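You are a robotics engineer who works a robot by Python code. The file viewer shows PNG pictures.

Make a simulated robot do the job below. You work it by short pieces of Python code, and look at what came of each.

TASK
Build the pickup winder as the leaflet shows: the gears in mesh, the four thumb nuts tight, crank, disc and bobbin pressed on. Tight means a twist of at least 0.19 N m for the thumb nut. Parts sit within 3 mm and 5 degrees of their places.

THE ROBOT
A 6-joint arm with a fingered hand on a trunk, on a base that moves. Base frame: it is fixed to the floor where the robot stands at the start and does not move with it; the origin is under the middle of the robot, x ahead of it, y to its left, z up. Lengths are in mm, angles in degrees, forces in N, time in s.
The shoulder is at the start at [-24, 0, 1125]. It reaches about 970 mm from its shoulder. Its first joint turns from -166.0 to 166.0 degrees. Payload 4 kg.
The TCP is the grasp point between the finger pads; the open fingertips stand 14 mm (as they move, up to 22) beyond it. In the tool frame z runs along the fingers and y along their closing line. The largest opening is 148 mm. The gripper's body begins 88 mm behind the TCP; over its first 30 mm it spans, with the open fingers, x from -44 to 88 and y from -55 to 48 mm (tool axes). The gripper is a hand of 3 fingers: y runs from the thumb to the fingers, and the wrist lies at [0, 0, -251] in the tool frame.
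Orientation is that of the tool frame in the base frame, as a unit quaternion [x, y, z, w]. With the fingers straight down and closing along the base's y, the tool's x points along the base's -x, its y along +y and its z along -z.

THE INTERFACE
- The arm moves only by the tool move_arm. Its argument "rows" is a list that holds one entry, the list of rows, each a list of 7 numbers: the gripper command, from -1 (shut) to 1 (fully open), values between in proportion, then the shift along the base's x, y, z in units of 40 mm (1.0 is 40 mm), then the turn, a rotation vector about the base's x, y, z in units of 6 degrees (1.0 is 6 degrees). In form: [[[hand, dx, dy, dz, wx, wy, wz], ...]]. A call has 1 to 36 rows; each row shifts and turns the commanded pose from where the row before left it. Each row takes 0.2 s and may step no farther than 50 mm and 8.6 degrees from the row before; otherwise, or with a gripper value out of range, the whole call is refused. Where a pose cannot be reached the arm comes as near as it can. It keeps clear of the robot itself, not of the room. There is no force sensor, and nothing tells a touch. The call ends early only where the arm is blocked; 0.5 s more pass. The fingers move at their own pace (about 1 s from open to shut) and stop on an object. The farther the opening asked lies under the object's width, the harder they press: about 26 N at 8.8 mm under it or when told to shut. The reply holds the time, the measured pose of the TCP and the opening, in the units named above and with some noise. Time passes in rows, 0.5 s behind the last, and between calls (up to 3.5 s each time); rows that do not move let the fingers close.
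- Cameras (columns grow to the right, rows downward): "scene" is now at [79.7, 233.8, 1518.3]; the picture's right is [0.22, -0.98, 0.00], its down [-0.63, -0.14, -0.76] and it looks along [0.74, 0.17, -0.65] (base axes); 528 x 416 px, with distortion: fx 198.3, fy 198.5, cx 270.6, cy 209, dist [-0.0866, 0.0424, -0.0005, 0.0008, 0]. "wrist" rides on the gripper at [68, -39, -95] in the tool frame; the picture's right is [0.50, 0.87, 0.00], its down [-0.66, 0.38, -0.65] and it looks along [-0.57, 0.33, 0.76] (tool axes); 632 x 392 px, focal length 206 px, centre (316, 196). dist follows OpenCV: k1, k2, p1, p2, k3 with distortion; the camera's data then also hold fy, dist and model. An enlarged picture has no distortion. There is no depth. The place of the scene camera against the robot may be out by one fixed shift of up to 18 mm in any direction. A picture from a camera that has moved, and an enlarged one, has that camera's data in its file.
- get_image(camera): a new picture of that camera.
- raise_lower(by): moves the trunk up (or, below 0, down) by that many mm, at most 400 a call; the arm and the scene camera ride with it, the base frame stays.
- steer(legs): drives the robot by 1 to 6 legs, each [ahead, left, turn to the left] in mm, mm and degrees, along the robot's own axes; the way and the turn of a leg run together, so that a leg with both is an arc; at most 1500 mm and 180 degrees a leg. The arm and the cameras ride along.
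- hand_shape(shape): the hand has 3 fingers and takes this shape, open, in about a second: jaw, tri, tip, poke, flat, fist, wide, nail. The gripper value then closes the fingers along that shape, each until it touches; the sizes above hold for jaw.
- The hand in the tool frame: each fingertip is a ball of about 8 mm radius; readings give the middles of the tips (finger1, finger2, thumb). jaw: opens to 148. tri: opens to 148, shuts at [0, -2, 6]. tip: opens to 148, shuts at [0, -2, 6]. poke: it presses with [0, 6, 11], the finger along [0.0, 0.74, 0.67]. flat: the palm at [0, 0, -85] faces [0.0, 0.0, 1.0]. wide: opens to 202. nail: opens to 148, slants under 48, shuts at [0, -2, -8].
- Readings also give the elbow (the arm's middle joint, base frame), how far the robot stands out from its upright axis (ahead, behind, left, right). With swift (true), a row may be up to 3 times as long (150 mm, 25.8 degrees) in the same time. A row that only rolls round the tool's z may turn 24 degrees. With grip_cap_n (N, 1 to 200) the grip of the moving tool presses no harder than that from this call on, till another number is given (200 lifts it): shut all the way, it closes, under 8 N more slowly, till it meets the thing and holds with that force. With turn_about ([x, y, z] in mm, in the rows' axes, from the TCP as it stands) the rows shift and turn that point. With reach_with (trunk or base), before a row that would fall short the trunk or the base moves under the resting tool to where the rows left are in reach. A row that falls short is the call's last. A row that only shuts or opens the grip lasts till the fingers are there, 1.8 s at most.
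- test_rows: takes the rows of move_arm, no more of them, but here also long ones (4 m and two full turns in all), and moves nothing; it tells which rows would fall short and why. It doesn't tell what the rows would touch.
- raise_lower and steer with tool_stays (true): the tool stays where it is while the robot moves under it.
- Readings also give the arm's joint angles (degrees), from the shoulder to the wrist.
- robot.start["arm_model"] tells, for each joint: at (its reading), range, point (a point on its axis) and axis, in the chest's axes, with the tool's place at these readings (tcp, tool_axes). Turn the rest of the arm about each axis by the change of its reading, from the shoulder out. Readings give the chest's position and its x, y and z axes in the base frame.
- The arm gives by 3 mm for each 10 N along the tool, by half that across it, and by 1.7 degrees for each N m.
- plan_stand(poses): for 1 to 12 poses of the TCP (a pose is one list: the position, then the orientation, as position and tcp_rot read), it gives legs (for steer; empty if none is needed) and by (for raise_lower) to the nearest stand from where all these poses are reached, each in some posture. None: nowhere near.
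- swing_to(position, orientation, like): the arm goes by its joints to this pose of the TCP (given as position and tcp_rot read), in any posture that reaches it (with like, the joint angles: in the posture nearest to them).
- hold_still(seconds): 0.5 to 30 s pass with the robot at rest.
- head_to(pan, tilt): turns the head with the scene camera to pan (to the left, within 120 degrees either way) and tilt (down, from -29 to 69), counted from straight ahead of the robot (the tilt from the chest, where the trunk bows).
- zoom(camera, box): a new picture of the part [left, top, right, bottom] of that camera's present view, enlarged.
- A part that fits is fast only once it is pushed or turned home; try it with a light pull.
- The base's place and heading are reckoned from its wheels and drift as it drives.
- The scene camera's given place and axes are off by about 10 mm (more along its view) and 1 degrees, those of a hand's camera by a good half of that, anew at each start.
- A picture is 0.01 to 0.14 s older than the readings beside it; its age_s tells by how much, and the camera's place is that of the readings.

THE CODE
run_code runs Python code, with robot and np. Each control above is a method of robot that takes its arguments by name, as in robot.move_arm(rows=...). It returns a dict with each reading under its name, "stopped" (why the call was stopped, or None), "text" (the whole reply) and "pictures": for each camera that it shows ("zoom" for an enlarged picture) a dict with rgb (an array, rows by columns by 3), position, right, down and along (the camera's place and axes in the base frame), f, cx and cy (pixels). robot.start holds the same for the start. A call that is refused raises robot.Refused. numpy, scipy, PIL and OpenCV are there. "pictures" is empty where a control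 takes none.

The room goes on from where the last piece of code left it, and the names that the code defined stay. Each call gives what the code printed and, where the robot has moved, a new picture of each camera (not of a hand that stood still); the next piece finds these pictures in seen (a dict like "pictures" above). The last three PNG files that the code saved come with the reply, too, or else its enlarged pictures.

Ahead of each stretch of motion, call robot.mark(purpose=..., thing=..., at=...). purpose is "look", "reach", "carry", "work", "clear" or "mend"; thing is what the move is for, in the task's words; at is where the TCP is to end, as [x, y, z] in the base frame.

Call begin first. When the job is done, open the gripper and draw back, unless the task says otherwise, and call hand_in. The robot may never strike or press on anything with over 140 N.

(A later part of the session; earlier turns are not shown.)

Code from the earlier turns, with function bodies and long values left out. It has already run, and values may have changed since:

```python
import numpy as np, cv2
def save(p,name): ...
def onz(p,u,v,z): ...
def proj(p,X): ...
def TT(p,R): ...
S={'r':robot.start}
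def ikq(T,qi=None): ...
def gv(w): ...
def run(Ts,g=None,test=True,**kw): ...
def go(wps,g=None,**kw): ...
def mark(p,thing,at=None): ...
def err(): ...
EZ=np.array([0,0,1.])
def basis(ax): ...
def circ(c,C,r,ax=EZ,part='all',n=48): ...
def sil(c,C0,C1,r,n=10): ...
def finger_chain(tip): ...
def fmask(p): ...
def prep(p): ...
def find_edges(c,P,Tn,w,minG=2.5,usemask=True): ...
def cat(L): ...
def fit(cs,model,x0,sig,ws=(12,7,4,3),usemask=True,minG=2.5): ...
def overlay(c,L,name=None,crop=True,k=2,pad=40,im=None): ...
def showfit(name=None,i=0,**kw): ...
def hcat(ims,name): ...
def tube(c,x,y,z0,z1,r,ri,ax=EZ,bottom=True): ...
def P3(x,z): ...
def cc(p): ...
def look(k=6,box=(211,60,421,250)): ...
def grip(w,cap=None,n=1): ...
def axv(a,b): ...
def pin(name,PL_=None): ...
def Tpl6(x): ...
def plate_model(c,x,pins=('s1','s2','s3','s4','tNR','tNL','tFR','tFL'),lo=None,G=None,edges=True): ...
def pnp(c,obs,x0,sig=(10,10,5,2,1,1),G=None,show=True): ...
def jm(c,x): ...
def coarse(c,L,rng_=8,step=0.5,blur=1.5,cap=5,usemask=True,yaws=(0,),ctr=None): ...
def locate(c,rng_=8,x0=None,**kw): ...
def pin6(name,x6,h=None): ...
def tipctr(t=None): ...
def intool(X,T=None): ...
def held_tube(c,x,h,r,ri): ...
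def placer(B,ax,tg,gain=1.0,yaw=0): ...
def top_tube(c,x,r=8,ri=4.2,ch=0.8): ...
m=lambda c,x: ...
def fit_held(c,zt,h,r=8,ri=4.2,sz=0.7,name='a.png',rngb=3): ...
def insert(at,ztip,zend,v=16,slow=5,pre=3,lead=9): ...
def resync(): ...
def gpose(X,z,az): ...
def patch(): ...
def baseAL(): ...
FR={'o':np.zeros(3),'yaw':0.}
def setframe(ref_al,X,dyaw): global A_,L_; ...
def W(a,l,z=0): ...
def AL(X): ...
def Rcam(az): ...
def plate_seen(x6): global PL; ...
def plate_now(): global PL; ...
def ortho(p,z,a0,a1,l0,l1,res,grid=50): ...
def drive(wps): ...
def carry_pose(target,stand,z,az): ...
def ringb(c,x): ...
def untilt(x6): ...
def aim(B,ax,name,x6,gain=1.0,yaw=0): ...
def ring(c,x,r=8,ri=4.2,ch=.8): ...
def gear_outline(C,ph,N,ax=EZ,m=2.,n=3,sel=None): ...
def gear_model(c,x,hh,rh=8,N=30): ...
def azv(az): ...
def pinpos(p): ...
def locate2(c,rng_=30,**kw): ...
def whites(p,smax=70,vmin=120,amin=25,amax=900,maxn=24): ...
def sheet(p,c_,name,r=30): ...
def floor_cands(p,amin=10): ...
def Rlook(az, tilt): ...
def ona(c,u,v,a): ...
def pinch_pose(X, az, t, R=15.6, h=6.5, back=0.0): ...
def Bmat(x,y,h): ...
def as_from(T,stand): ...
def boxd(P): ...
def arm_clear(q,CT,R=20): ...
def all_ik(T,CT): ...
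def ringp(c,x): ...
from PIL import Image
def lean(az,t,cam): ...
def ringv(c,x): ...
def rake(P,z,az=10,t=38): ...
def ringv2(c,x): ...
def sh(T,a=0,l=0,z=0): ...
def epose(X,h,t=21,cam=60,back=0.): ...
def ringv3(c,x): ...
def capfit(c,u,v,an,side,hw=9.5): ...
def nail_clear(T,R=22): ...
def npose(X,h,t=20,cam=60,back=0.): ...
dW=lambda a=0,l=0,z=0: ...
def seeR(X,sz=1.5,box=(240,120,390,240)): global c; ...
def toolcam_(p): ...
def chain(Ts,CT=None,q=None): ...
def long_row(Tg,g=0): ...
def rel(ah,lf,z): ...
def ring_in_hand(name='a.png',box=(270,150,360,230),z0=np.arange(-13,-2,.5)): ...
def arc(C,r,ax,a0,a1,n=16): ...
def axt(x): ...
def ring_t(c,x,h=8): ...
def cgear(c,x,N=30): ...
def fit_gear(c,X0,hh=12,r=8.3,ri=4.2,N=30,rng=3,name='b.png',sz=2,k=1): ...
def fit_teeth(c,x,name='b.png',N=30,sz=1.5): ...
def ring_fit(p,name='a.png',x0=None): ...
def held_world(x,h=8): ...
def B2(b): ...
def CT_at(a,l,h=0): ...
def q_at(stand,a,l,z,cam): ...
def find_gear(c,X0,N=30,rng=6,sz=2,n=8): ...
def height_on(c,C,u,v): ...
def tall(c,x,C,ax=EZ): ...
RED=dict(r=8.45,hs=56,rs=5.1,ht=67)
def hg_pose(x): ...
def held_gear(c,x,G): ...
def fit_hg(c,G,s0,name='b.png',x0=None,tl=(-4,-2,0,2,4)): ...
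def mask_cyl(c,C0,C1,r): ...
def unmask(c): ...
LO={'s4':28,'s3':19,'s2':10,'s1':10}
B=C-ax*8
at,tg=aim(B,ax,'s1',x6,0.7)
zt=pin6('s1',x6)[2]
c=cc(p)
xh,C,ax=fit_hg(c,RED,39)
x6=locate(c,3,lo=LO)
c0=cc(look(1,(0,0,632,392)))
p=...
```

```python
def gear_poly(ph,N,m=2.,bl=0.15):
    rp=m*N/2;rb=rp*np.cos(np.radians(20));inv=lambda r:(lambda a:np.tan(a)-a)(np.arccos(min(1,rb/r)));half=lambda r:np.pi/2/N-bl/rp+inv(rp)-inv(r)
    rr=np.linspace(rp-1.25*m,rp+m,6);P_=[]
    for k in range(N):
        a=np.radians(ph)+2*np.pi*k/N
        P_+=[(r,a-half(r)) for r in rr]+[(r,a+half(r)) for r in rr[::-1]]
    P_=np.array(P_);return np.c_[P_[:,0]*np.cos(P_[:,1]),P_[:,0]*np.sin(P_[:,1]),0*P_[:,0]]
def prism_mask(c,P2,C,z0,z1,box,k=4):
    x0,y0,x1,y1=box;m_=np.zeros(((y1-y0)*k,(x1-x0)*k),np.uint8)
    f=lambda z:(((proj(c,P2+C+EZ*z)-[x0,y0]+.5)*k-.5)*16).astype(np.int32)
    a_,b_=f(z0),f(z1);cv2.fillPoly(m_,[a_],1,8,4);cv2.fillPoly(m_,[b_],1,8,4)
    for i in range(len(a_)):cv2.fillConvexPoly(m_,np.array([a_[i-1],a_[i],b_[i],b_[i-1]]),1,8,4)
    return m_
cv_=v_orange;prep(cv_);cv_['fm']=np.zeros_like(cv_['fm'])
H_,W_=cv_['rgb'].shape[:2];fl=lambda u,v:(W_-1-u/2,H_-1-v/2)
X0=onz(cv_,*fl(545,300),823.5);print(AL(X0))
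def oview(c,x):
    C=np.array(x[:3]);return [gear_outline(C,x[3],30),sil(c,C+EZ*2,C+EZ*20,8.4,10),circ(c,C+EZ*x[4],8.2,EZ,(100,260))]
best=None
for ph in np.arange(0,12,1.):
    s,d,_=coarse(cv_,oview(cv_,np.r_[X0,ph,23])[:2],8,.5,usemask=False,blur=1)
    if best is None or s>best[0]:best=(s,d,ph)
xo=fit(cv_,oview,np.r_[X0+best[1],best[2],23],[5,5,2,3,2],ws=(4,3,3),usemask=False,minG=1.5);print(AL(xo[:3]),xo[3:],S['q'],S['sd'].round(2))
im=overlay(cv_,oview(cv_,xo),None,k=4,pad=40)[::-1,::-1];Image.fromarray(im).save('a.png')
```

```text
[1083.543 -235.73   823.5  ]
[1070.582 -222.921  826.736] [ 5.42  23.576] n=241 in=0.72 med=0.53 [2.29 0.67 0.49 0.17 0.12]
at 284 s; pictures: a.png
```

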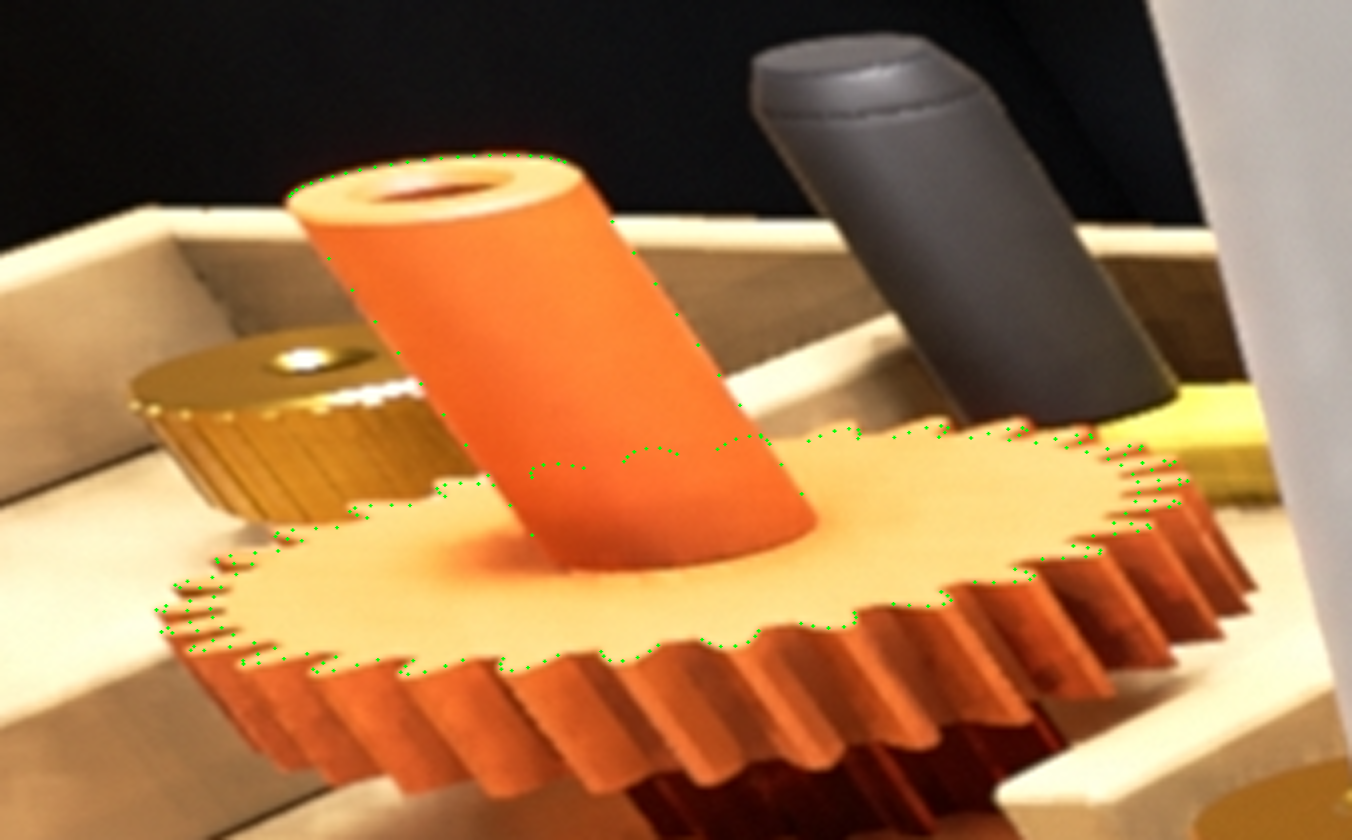

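```python
def pinion_phase(c,C,phB,depths=(16,16.5,17,17.5,18),name='a.png',excl=None):
    uv=proj(c,circ(c,C-EZ*17,14)[0]);box=(int(uv[:,0].min()-12),int(uv[:,1].min()-10),int(uv[:,0].max()+12),int(uv[:,1].max()+10));x0,y0,x1,y1=box;k=4
    im=cv2.resize(c['rgb'][y0:y1,x0:x1],None,fx=k,fy=k,interpolation=cv2.INTER_CUBIC).astype(np.float32);L_=im.mean(2)
    big=cv2.dilate(prism_mask(c,gear_poly(phB,30),C,-8,0,box),np.ones((9,9),np.uint8));ok=big==0
    if excl is not None: ok&=~excl(im)
    lo,hi=np.percentile(L_[ok],[8,60]);dark=np.clip((np.percentile(L_[ok],45)-L_)/(np.percentile(L_[ok],45)-lo),0,1)
    res=[]
    for dp in depths:
        for ph in np.arange(0,30,1.):
            m_=cv2.GaussianBlur(prism_mask(c,gear_poly(ph,12),C,-dp,-8,box).astype(np.float32),(0,0),3)
            res.append((((m_-dark)[ok]**2).mean(),dp,ph))
    res.sort();print([(round(a,4),b_,d_) for a,b_,d_ in res[:6]]);_,dp,ph=res[0]
    print('curve',np.round([r_[0]*1e3 for r_ in sorted([r_ for r_ in res if r_[1]==dp],key=lambda t:t[2])],1))
    o=np.clip((im/255).clip(0,1)**.5*255,0,255).astype(np.uint8);o2=o.copy()
    for m_,col in ((prism_mask(c,gear_poly(ph,12),C,-dp,-8,box),(0,255,0)),(prism_mask(c,gear_poly(phB,30),C,-8,0,box),(0,0,255))):
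        cv2.drawContours(o2,cv2.findContours(m_,cv2.RETR_EXTERNAL,cv2.CHAIN_APPROX_NONE)[0],-1,col,1)
    Image.fromarray(cv2.resize(np.vstack([o[::-1,::-1],o2[::-1,::-1]]),None,fx=2,fy=2)).save(name);return ph
php=pinion_phase(cv_,xo[:3],xo[3]);print('pinion',php,'big',xo[3],'diff mod 6',(php-xo[3])%6)
```

```text
[(np.float64(0.0824), 18, np.float64(22.0)), (np.float64(0.0826), 18, np.float64(21.0)), (np.float64(0.0831), 18, np.float64(20.0)), (np.float64(0.0835), 18, np.float64(23.0)), (np.float64(0.0835), 18, np.float64(19.0)), (np.float64(0.0838), 17.5, np.float64(24.0))]
curve [ 97.1  98.7 100.7 101.8 102.8 103.  102.3 102.2 101.2 100.   98.2  96.6  94.8  93.5  91.9  89.7  88.2  86.1  84.9  83.5  83.1  82.6  82.4  83.5
  85.4  86.8  89.1  91.2  93.5  95.4]
pinion 22.0 big 5.419675611989527 diff mod 6 4.5803243880104745
at 284 s; pictures: a.png
```

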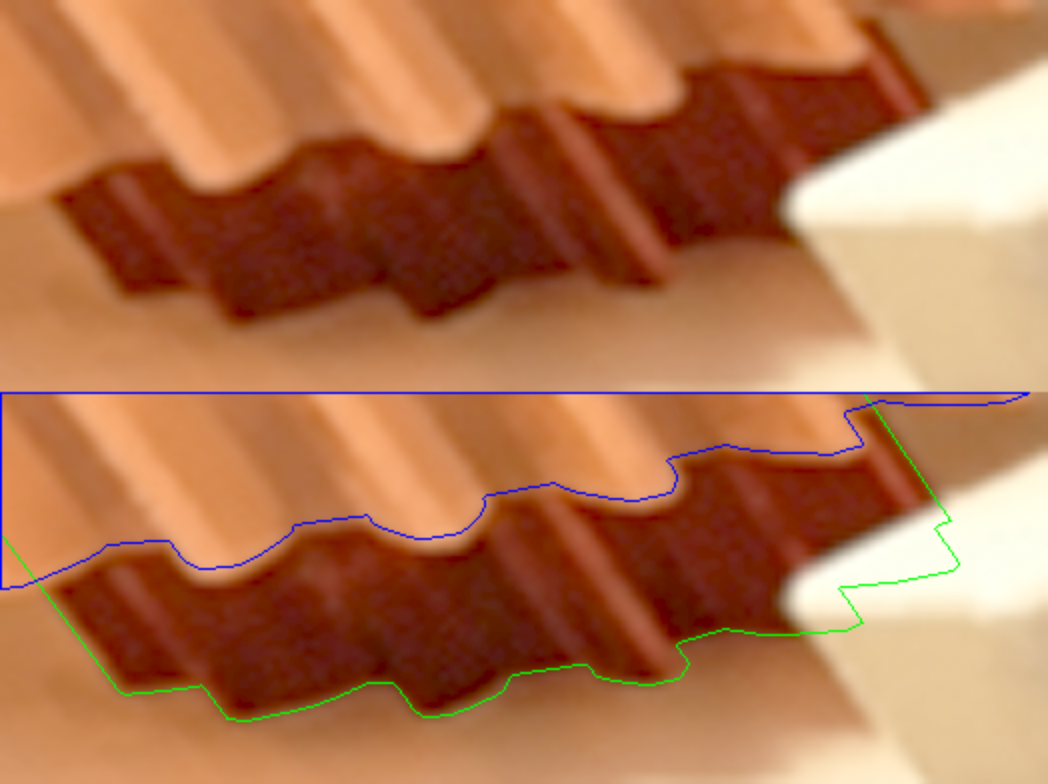

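```python
from scipy.optimize import minimize
def pinion_fine(c,C,phB,ph0,score,name='a.png',dp0=18):
    uv=proj(c,circ(c,C-EZ*17,14)[0]);box=(int(uv[:,0].min()-14),int(uv[:,1].min()-8),int(uv[:,0].max()+14),int(uv[:,1].max()+8));x0,y0,x1,y1=box;k=4
    im=cv2.resize(c['rgb'][y0:y1,x0:x1],None,fx=k,fy=k,interpolation=cv2.INTER_CUBIC).astype(np.float32)
    dark,bad=score(im);bad=cv2.dilate(bad.astype(np.uint8),np.ones((13,13),np.uint8))>0
    ok=(cv2.dilate(prism_mask(c,gear_poly(phB,30),C,-8,0,box),np.ones((15,15),np.uint8))==0)&~bad
    d=C-c['position'];lat=np.array([-d[1],d[0],0])/np.hypot(d[0],d[1])
    def f(x): return ((cv2.GaussianBlur(prism_mask(c,gear_poly(x[0],12),C+lat*x[1],-x[2],-8,box).astype(np.float32),(0,0),2.5)-dark)[ok]**2).mean()
    rs=minimize(f,[ph0,0,dp0],method='Nelder-Mead',options=dict(initial_simplex=np.array([ph0,0,dp0])+np.r_[np.zeros((1,3)),np.diag([1.5,.3,.4])],xatol=.02,fatol=1e-6));x=rs.x
    print('ph,lat,depth',x.round(2),rs.fun)
    o=np.clip((im/255).clip(0,1)**.5*255,0,255).astype(np.uint8);o2=np.repeat((dark*ok*200+~ok*60).astype(np.uint8)[...,None],3,2)
    for o_ in (o,o2):cv2.drawContours(o_,cv2.findContours(prism_mask(c,gear_poly(x[0],12),C+lat*x[1],-x[2],-8,box),cv2.RETR_EXTERNAL,cv2.CHAIN_APPROX_NONE)[0],-1,(0,255,0),1)
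    Image.fromarray(cv2.resize(np.vstack([o[::-1,::-1],o2[::-1,::-1]]),None,fx=2,fy=2)).save(name);return x
sc_or=lambda im:(np.clip((55-im[...,1])/45,0,1),im[...,1]>190)
xp=pinion_fine(cv_,xo[:3],xo[3],22,sc_or)
# refit the wheel on its near half only, top and bottom edges
def onear(c,x):
    C=np.array(x[:3]);P_,T_=gear_outline(C,x[3],30);d=c['position']-C;d[2]=0;d/=np.linalg.norm(d);k=((P_-C)@d>12);k2=((P_-C)@d<-12)&(np.abs(np.cross(P_-C,d)[:,2])>12)
    return [(P_[k|k2],T_[k|k2]),sil(c,C+EZ*2,C+EZ*20,8.4,10),circ(c,C+EZ*x[4],8.2,EZ,(100,260))]
P_,T_=gear_outline(xo[:3],xo[3],30);d=cv_['position']-xo[:3];d[2]=0;d/=np.linalg.norm(d);K_=((P_-xo[:3])@d>0)|(np.abs(np.cross(P_-xo[:3],d)[:,2])>12)
x2=fit(cv_,lambda c,x:[tuple(a_[K_] for a_ in gear_outline(x[:3],x[3],30)),sil(c,x[:3]+EZ*2,x[:3]+EZ*20,8.4,10)],xo[:4],[5,5,2,3],ws=(3,2.5,2),usemask=False,minG=1.5);print(x2-xo[:4],S['q'])
ORP=dict(big=x2[3],pin=xp[0],yaw=FR['yaw'])
```

```text
ph,lat,depth [20.69 -0.14 18.14] 0.015881303697824478
[-4.622  1.33   0.962 -0.047] n=204 in=0.71 med=0.57
at 284 s; pictures: a.png
```

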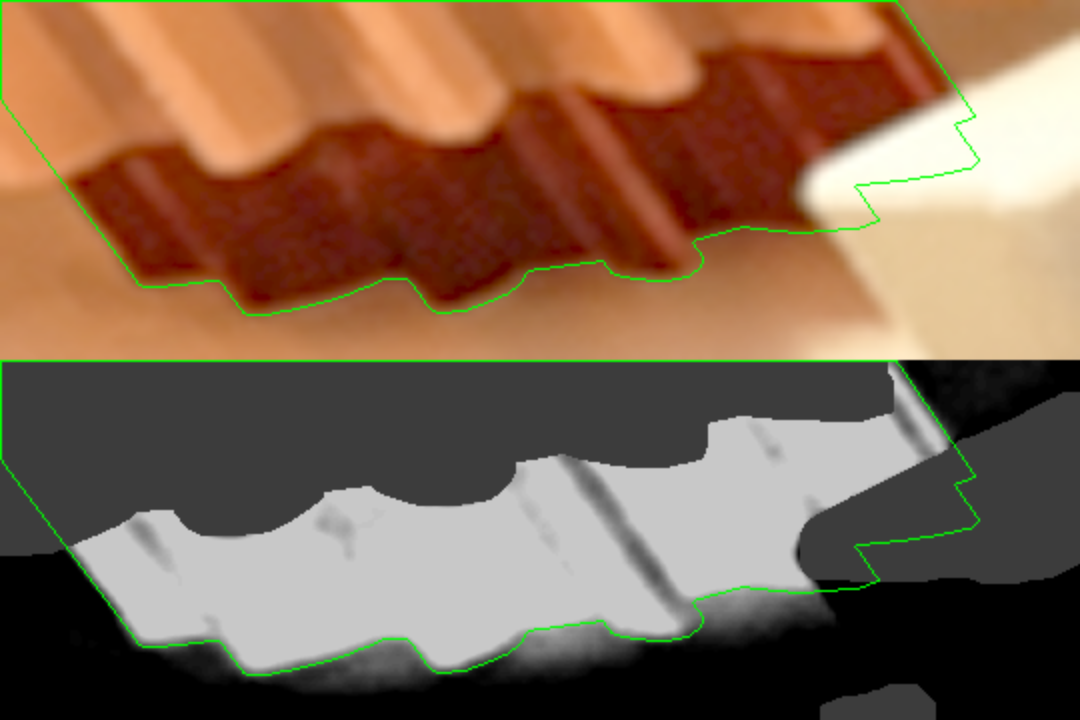

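```python
ORP['pin']=ORP['big']+15.4
Tq=S['cmd'].copy();mark('clear','red gear',sh(Tq,0,0,70)[:3,3])
r=run([Tq,Tq],[gv(19),gv(28)])
r=go([TT(P3(Tq[:3,3],925),Rcam(90))],v=25)
p=look(6,(150,0,480,260));c=cc(p);Cg=pin6('s1',x6,16);mask_cyl(c,Cg-EZ*8,Cg,33);mask_cyl(c,Cg,Cg+EZ*67,9)
x6=locate(c,4,lo=LO);unmask(c);mask_cyl(c,Cg,Cg+EZ*67,9);mask_cyl(c,pin6('s2',x6,0),pin6('s2',x6),4.5)
yg=find_gear(c,pin6('s1',x6,16),rng=2,sz=1.5);showfit('a.png',k=2)
print('red top face rel s1 foot',(yg[:3]-pin6('s1',x6,0)).round(2));PH={'red':(yg[3]-x6[3])%12};print(PH)
```

```text
plate [631.25 220.28 813.77] [30.92 -0.06 -0.04] n=130 in=0.83 med=0.26
gear [631.75 156.36 826.86] 2.42 n=174 in=0.90 med=0.47 [0.05 0.08 0.24 0.05]
red top face rel s1 foot [ 0.4  -0.84 13.02]
{'red': np.float64(7.505423555397126)}
at 287 s; pictures: scene, wrist, a.png
```

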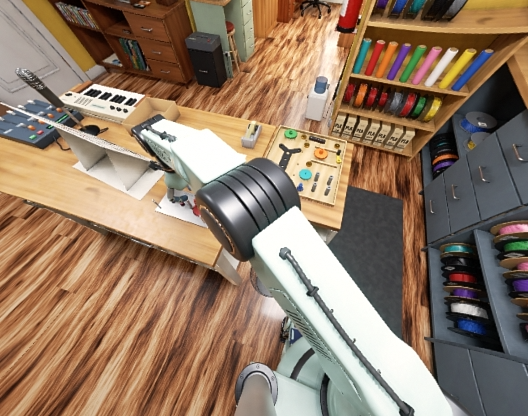

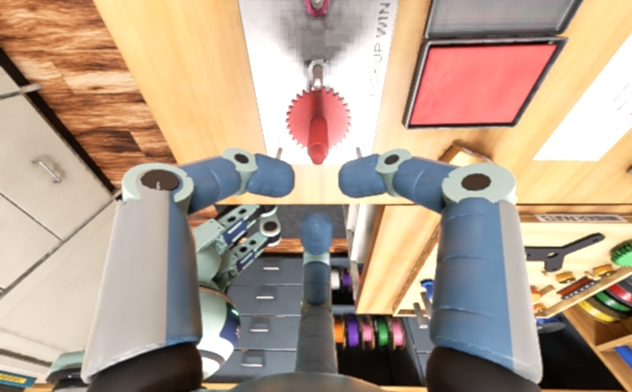

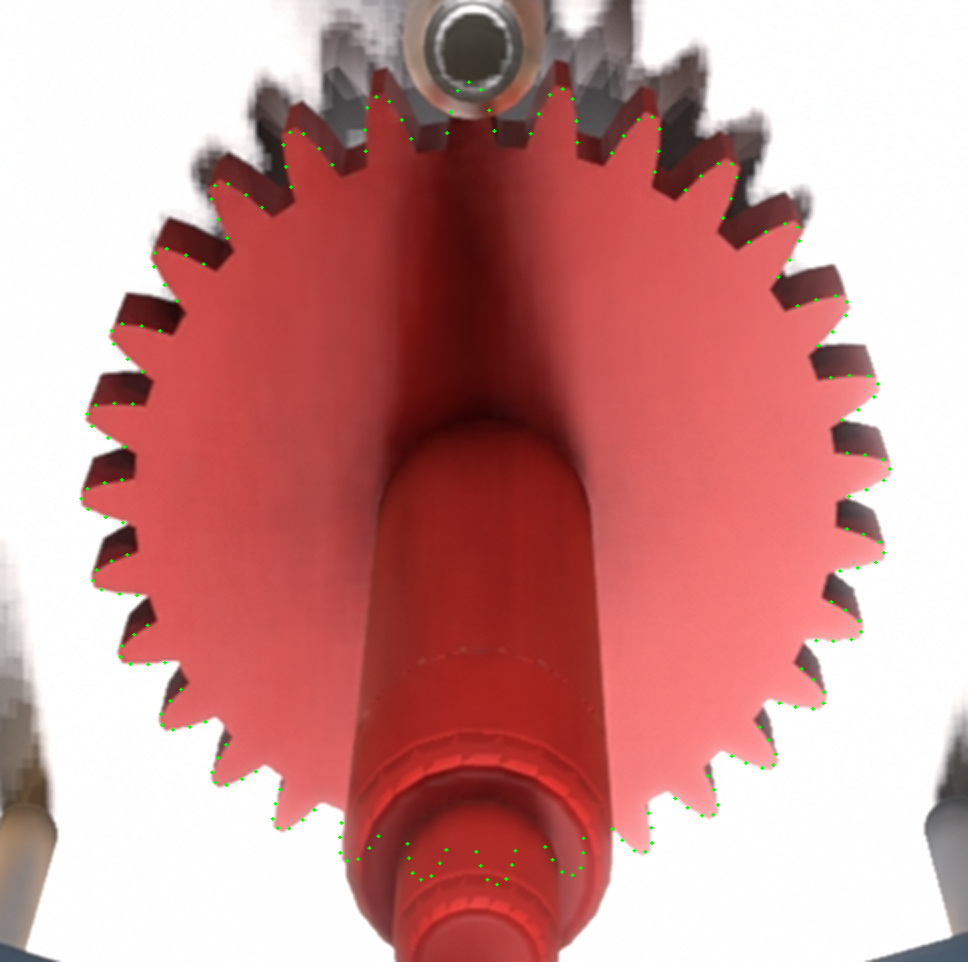

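```python
def gear_outline2(C,ph,N,ax=EZ,bl=.15,add=2.,m=2.,n=3):
    u,v,ax=basis(ax);rp=m*N/2;rb=rp*np.cos(np.radians(20));inv=lambda r:(lambda a:np.tan(a)-a)(np.arccos(np.minimum(1,rb/r)))
    half=lambda r:np.pi/2/N-bl/rp+inv(rp)-inv(r);rs=np.linspace(rp-.6*m,rp+.65*m,n);a=np.radians(ph)+2*np.pi*np.arange(N)/N
    f=lambda r,t:C+r*(np.outer(np.cos(t),u)+np.outer(np.sin(t),v));P_=[];T_=[]
    for sg in(-1,1):
        for r in rs:
            p0=f(r,a+sg*half(r));p1=f(r+.05,a+sg*half(r+.05));P_.append(p0);T_.append((p1-p0)/np.linalg.norm(p1-p0,axis=1)[:,None])
    P_.append(f(rp+add,a));T_.append(-np.outer(np.sin(a),u)+np.outer(np.cos(a),v))
    return np.vstack(P_),np.vstack(T_)
F0=pin6('s1',x6,0)
for sxy in (0.02,2):
    m_=lambda c,x:[gear_outline2(F0+x[:3],x[3],30,axv(x[6],x[7]),x[4],x[5])]
    y=fit(c,m_,[0,0,15,yg[3],.2,2,0,0],[sxy,sxy,2,1,.3,.3,.3,.3],ws=(5,4,3));print(y.round(2),S['q'],S['sd'].round(2))
showfit('a.png',k=2)
unmask(c)
xt=fit(c,lambda c,x:[circ(c,F0+[x[1],x[2],x[0]],3.5,n=36),sil(c,F0+EZ*20,F0+EZ*68,8.45,20)],[82,0,0],[4,.1,.1],ws=(9,7,5,4),minG=1);print(xt,S['q']);showfit('b.png',k=2)
```

```text
[-0.02 -0.01 15.33  2.45  0.35  1.71 -0.06  0.02] n=175 in=0.93 med=0.22 [0.02 0.02 0.07 0.05 0.02 0.04 0.16 0.17]
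[ 0.11 -0.32 14.49  2.43  0.3   1.84 -0.05  0.06] n=174 in=0.95 med=0.15 [0.15 0.26 0.77 0.05 0.05 0.13 0.17 0.16]
[82.131  0.074  0.068] n=75 in=0.67 med=0.82
at 287 s; pictures: a.png, b.png
```

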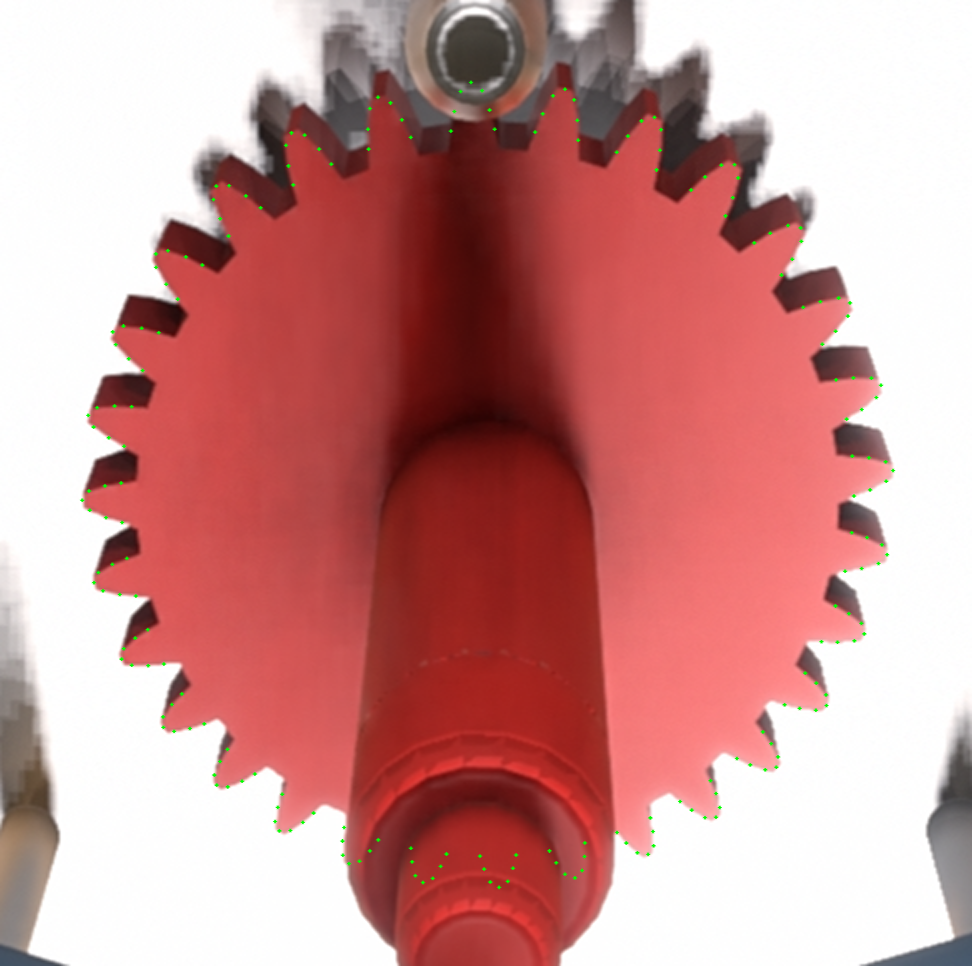

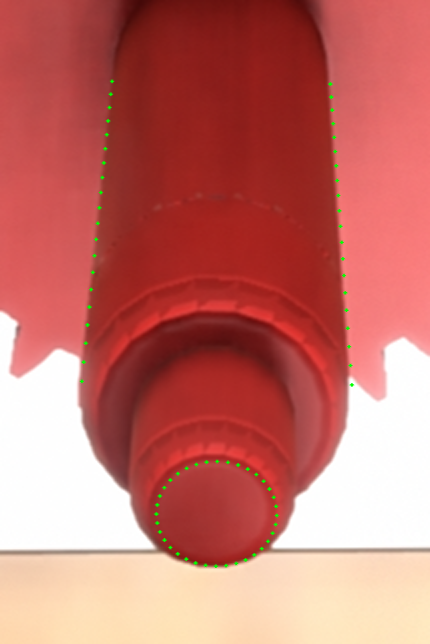

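```python
def gear_outline(C,ph,N,ax=EZ,m=2.,n=3,sel=None): return gear_outline2(np.array(C,float),ph,N,ax,.27,1.87,m,n)
PH['red']=(2.45-x6[3])%12;ORP['rel']=ORP['pin']-31.12;ORP['bigrel']=ORP['big']-31.12
def mesh_phase(big_rel):
    al=(big_rel-90+6)%12-6;return (285-2.5*al)%30
need=mesh_phase(PH['red']);dl=(need-ORP['rel'])%30;CAZ=175-dl;print(need,dl,CAZ)
ST=(490,-555)
Tq=carry_pose(W(1068,-222),ST,900,CAZ);print(ikq(Tq)[0].round(0))
mark('reach','orange gear',W(1068,-222,833))
r=go([TT((S['cmd'][:3,3]*.6+Tq[:3,3]*.4)*[1,1,0]+[0,0,925],Rcam(90+(CAZ-90)*.4)),Tq],g=gv(30),v=45,rad=100)
r=drive([ST])
p=look(6,(230,40,410,200));c=cc(p);save(p,'a.png')
```

```text
11.169553968106129 21.516465825482335 153.48353417451767
[-31.  58.  48.  -4.  67.  -3.]
base [ 489.3 -553.5] -1.5 tcp [1069.1 -222.7  900. ] t 291.9
at 292 s; pictures: scene, wrist, a.png
```

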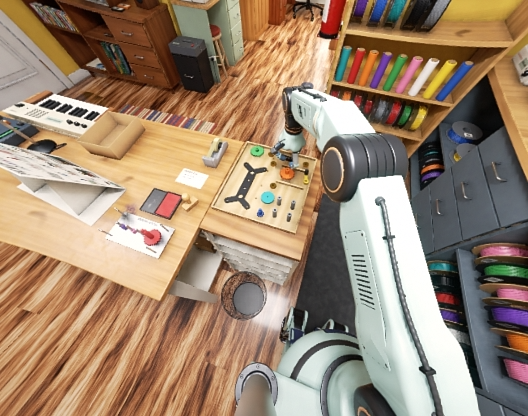

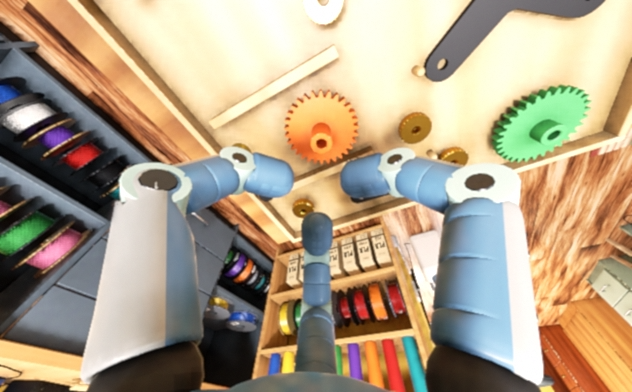

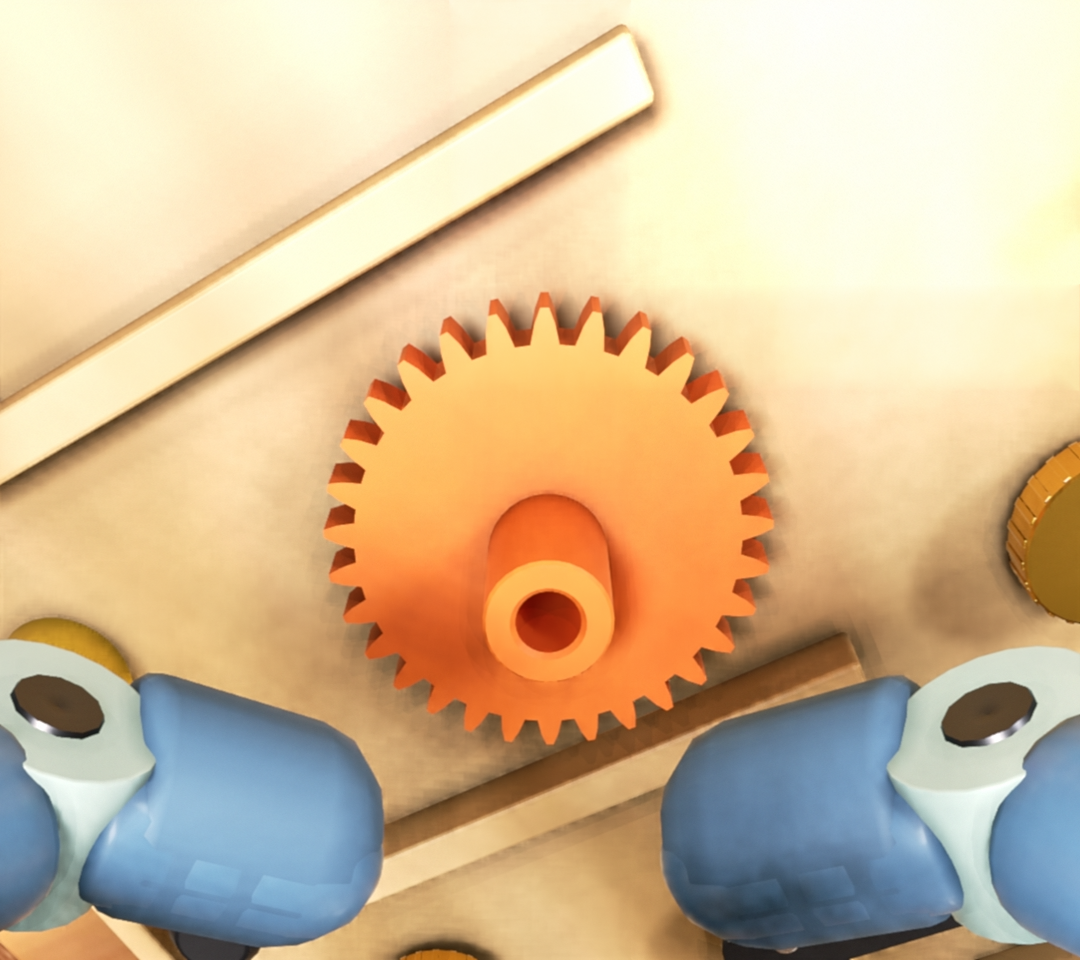

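```python
xg=fit_gear(c,onz(c,549,528,825),hh=23.5,r=8.4,rng=4,name='a.png');print('big phase now',xg[3]%12,'before',ORP['big'])
ORG=dict(r=xg[5],hs=xg[4],ri=xg[6]);XG=xg[:3].copy()
dphi=(xg[3]-ORP['big']+6)%12-6;assert abs(dphi)<3.5
Tg=gpose(XG,XG[2]+14.5-8.3,CAZ)
r=go([sh(Tg,0,0,28),Tg],g=gv(30),v=20,rad=12)
p=look(6,(230,90,400,260));c=cc(p);y=fit_teeth(c,xg);print('off',intool(y[:3]+EZ*14.5).round(1))
assert np.linalg.norm(intool(y[:3]+EZ*14.5)[:2])<2.5
bigW=ORP['big']+(y[3]-ORP['big']+6)%12-6
def yawT(T=None): T=S['cmd'] if T is None else T;return np.degrees(np.arctan2(T[1,0],T[0,0]))
ORP['big_tool']=bigW-yawT()
r=grip(None,7)
mark('carry','orange gear')
r=go([sh(S['cmd'],0,0,30)],v=12,acc=5)
p=look(6,(230,90,400,260));c=cc(p);xh,C,ax=fit_hg(c,ORG,14.5);print('tool phase',(xh[5]-yawT()-ORP['big_tool']+6)%12-6)
```

```text
gear [1068.01 -218.64  826.86] [ 5.24 22.75  8.32  4.18] n=346 in=0.95 med=0.26
big phase now 5.24102833101808 before 5.373088142623794
gear [1067.89 -218.15  826.82] 5.13 n=113 in=0.87 med=0.24 [0.07 0.02 0.11 0.04]
off [ 0.8  1.  -8.3]
w 13.6 [[12.9, 6.8, -8.0], [-10.7, 6.1, -8.3], [-0.5, -15.0, -8.7]] t 294.5
gear in tool [1.34 0.15 5.63] tilt [-0.65 -0.58] ph 3.04 s 14.2 [0.  3.5] n=110 in=0.90 med=0.20 [0.06 0.04 0.09 0.08 0.13 0.06]
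tool phase -2.0955141035275915
at 296 s; pictures: scene, wrist, a.png, b.png
```

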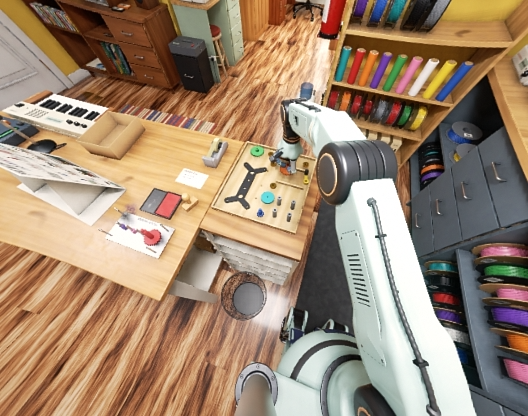

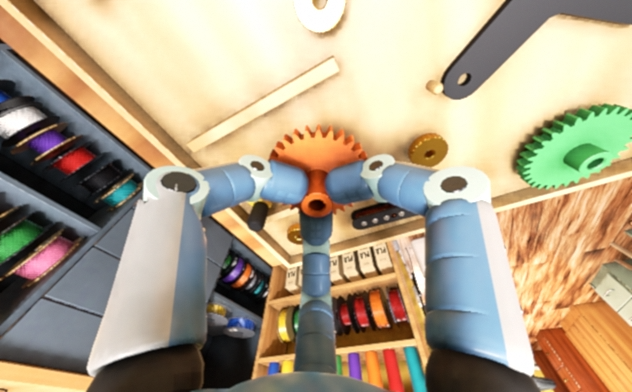

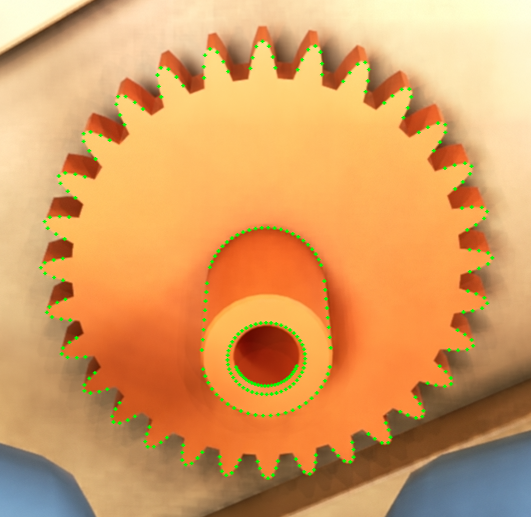

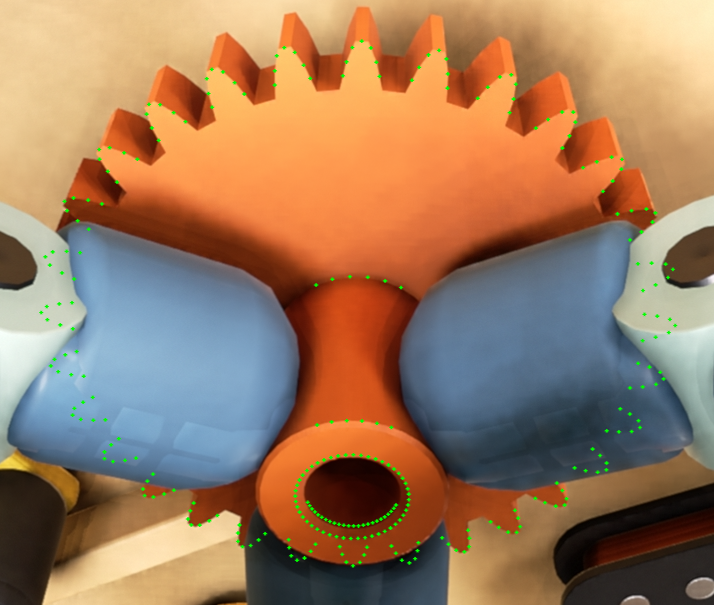

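```python
ORP['big_tool']+=(xh[5]-yawT()-ORP['big_tool']+6)%12-6
ST=(240,-345)
Tq=carry_pose(W(628,204),ST,940,177);print(ikq(Tq)[0].round(0))
mark('carry','orange gear',W(631,200,846))
r=go([sh(S['cmd'],-10,10,45),Tq],v=32,acc=8,rad=45)
r=drive([(345,-462),ST])
p=look(6,(120,0,520,260));c=cc(p)
xh,C,ax=fit_hg(c,ORG,14.2);print('tool phase',(xh[5]-yawT()-ORP['big_tool']+6)%12-6);mask_cyl(c,C-ax*8,C,33);save(p,'a.png')
```

```text
[-55.  57.  47.  -7.  71.  -1.]
base [ 241.1 -345.2] -1.4 tcp [625.4 203.5 940. ] t 302.4
gear in tool [ 1.88 -0.04  7.04] tilt [ 3.66 -0.52] ph 1.95 s 15.6 [0.  3.5] n=94 in=0.67 med=0.60 [0.11 0.09 0.17 0.27 0.27 0.08]
tool phase -0.516446287666156
at 302 s; pictures: scene, wrist, b.png
```

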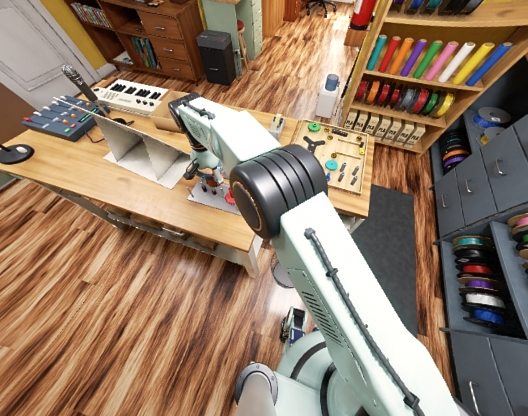

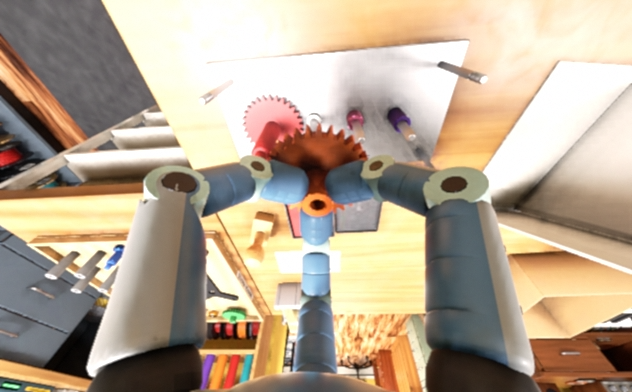

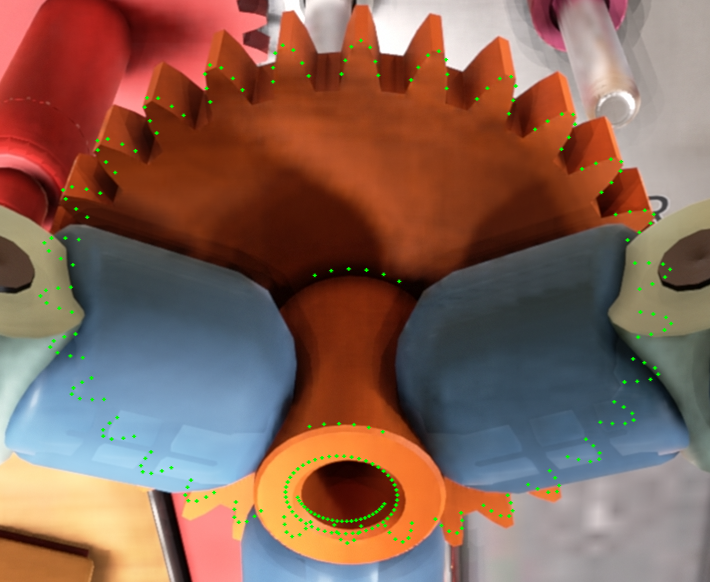

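```python
def held_gear(c,x,G):
    C,ax=hg_pose(x);N=G.get('N',30);P_,T_=gear_outline(C,x[5],N,ax)
    if 'K' not in G or G.get('Kc') is not c:
        d=c['position']-C;d[2]=0;d/=np.linalg.norm(d);rr=np.linalg.norm(P_-C,axis=1);cs=((P_-C)@d)/rr
        G['K']=(cs>-0.2)|(np.abs(np.cross(P_-C,d)[:,2])>G['r']+5);G['Kb']=(cs>0.75)&(rr>N+1);G['Kc']=c
    L=[(np.vstack([P_[G['K']],P_[G['Kb']]-ax*8]),np.vstack([T_[G['K']],T_[G['Kb']]]))]
    if 'ht' in G: L+=[sil(c,C+ax*3,C+ax*(G['hs']-3),G['r'],20),circ(c,C,G['r'],ax,(-50,50),20),circ(c,C+ax*x[6],x[7],ax,n=36),sil(c,C+ax*(G['hs']+2),C+ax*(G['ht']-3),G['rs'],8)]
    else: L+=[circ(c,C+ax*G['hs'],G['ri']+.8,ax),circ(c,C+ax*(G['hs']-.8),G['ri'],ax,(110,250)),circ(c,C+ax*(G['hs']-.5),G['r'],ax,(-22,22),12),circ(c,C,G['r'],ax,(-30,30),12)]
    return L
def hg_store(C,ax,ph): S['hg']=(intool(C),S['cmd'][:3,:3].T@ax,ph-yawT())
def refit_hg(c,G,name='b.png',ws=(6,5,4,3)):
    Ct,axt_,pht=S['hg'];C=(S['cmd']@np.r_[Ct,1])[:3];ax=S['cmd'][:3,:3]@axt_;o=(S['cmd']@np.r_[tipctr()[0],1])[:3];S['ztips']=o[2]
    s=(o[2]-C[2])/ax[2];P_=C+ax*s;x0=np.r_[P_[:2],s,np.degrees(ax[:2]/ax[2]),pht+yawT(),G.get('ht',0),G.get('rtop',3.5)]
    x=fit(c,lambda c,x:held_gear(c,x,G),x0,[.7,.7,1.5,3,3,3,.3,.2],ws=ws,minG=0.9)
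    C,ax=hg_pose(x);print('gear in tool',intool(C).round(2),'tilt',x[3:5].round(2),'dph',(x[5]-x0[5]).round(2),'s',x[2].round(1),S['q'],S['sd'][:6].round(2));showfit(name,k=1);hg_store(C,ax,x[5]);return x,C,ax
S['hg']=(np.array([1.34,.15,5.63]),np.array([0,0,-1.]),ORP['big_tool'])
unmask(c);xh,C,ax=refit_hg(c,ORG)
def mask_parts(c,x6,parts):
    for nm,z0,z1,r_ in parts: mask_cyl(c,pin6(nm,x6,z0),pin6(nm,x6,z1),r_)
mask_cyl(c,C-ax*8,C,33)
x6=locate2(c,15,lo=LO,pins=('s3','s4','tNR','tNL'));showfit('a.png',k=1)
c0=cc(look(1,(0,0,632,392)));u,v=proj(c0,W(1145,-45,815))[0];print(u,v)
pg=look(6,(int(u-40),int(v-32),int(u+65),int(v+33)));v_green=cc(pg)
Image.fromarray(pg['rgb'][::-1,::-1]).resize((1260,780),Image.BICUBIC).save('green.png')
```

```text
gear in tool [1.61 0.14 6.03] tilt [0.88 0.08] dph -0.46 s 14.6 n=121 in=0.88 med=0.27 [0.06 0.05 0.11 0.14 0.15 0.06]
plate [631.3  220.07 815.25] [31.22  0.16 -0.33] n=293 in=0.82 med=0.46
238.05203233640376 310.9226661100235
at 302 s; pictures: b.png, a.png, green.png
```

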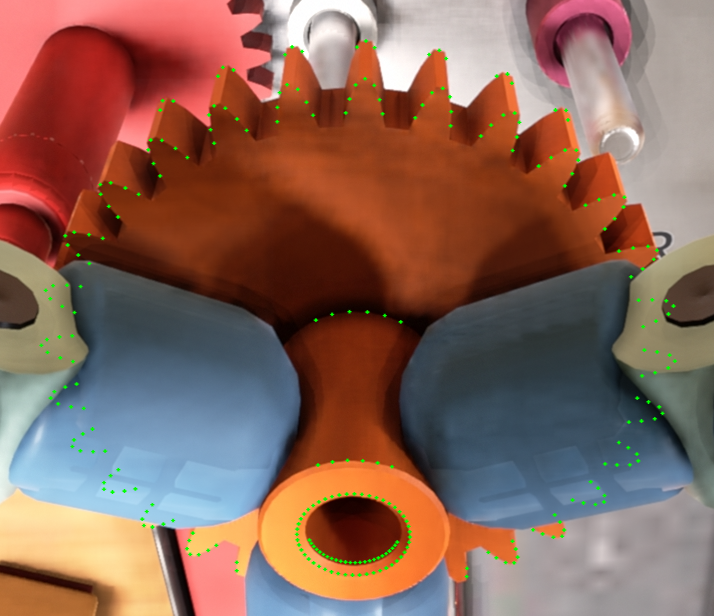

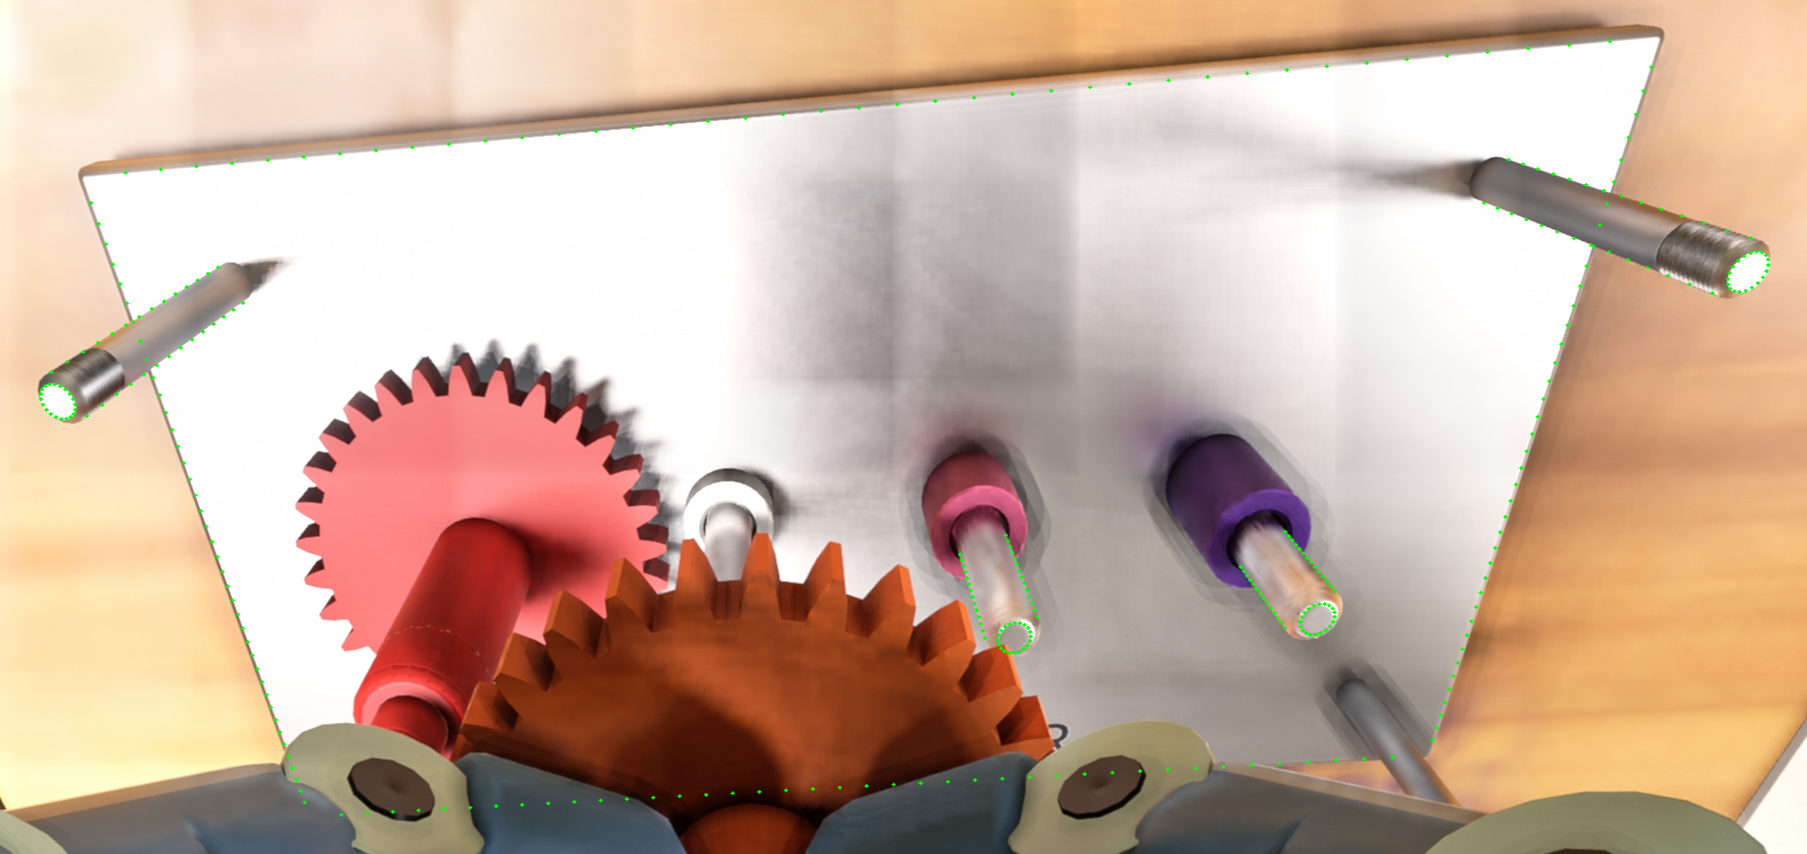

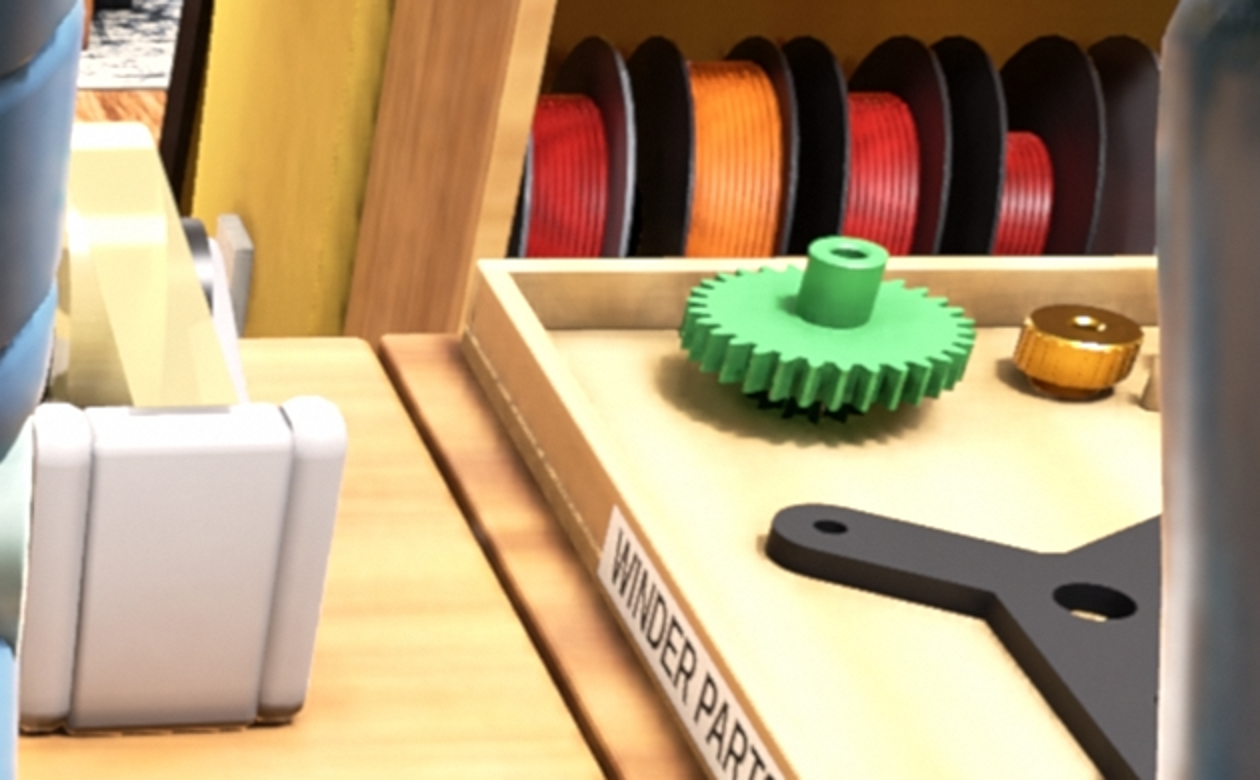

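```python
plate_seen(x6)
def phase_on(c,x6,nm,h,rel0,N=30,name=None):
    F0=pin6(nm,x6,h);y=fit(c,lambda c,x:[gear_outline(F0+x[:3],x[3],N)],[0,0,0,rel0+x6[3]],[.3,.3,1,1.5],ws=(6,4,3),minG=1.5)
    print(nm,'offset',y[:3].round(2),'rel phase',((y[3]-x6[3])%(360/N)).round(2),S['q']);
    if name:showfit(name,k=1)
    return (y[3]-x6[3])%(360/N),y
mask_parts(c,x6,[('s1',16,72,9)])
PH['red'],_=phase_on(c,x6,'s1',16,PH['red'])
def mesh_yaw(pin_off,big_rel,x6):
    pin_rel=S['hg'][2]+yawT()+pin_off-x6[3];return (mesh_phase(big_rel)-pin_rel+15)%30-15
dy=mesh_yaw(15.4,PH['red'],x6);print('yaw needed',dy)
B=C-ax*18;at,tg=aim(B,ax,'s2',x6,1.0,yaw=dy);zt=pin6('s2',x6)[2]
def clear_fingers(T,x6,obs,R=14):
    out={}
    for nm,h,r_ in obs:
        P0_=pin6(nm,x6,0);best=99
        for an in (30,150,270):
            e=np.array([np.cos(np.radians(an)),np.sin(np.radians(an)),0]);ch=[e*R+[0,0,-8.5],e*(R+21)+[0,0,-18],e*(60+(R-21.5)*.4)+[0,0,-45.6],e*30+[0,0,-98]]
            for a_,b_ in zip(ch[:-1],ch[1:]):
                for X in np.linspace(a_,b_,8):
                    X=T[:3,:3]@X+T[:3,3];best=min(best,np.hypot(max(0,np.hypot(*(X-P0_)[:2])-r_),max(0,X[2]-P0_[2]-h))-10)
        out[nm]=round(best,1)
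    return out
print(clear_fingers(at(zt-48),x6,[('s1',83,8.5),('s3',56,4),('tNR',65,3),('tFR',65,3)]))
r=go([sh(at(zt+6),0,0,22),at(zt+6)],v=15,acc=5,rad=8)
p=look(6,(60,0,560,260));c=cc(p)
xh,C,ax=refit_hg(c,ORG);mask_cyl(c,C-ax*8,C,33)
x6=locate(c,3,lo=LO,pins=('s3','s4','tNR','tNL'));showfit('a.png',k=1)
B=C-ax*18;dy=mesh_yaw(15.4,PH['red'],x6);at,tg=aim(B,ax,'s2',x6,1.0,yaw=dy);print('off',(tg-B).round(2),dy)
```

```text
s1 offset [ 0.56  0.02 -1.34] rel phase 7.45 n=119 in=0.95 med=0.27
yaw needed 1.1761791595060984
{'s1': np.float64(3.5), 's3': np.float64(5.8), 'tNR': np.float64(19.2), 'tFR': np.float64(59.8)}
gear in tool [1.65 0.11 6.  ] tilt [-0.17 -0.26] dph -0.12 s 14.5 n=121 in=0.88 med=0.28 [0.06 0.05 0.1  0.14 0.15 0.07]
plate [630.4  220.59 814.43] [31.08  0.16 -0.23] n=285 in=0.72 med=0.47
off [ 0.12 -0.5  -6.84] -0.018683997569684863
at 304 s; pictures: scene, wrist, b.png
```

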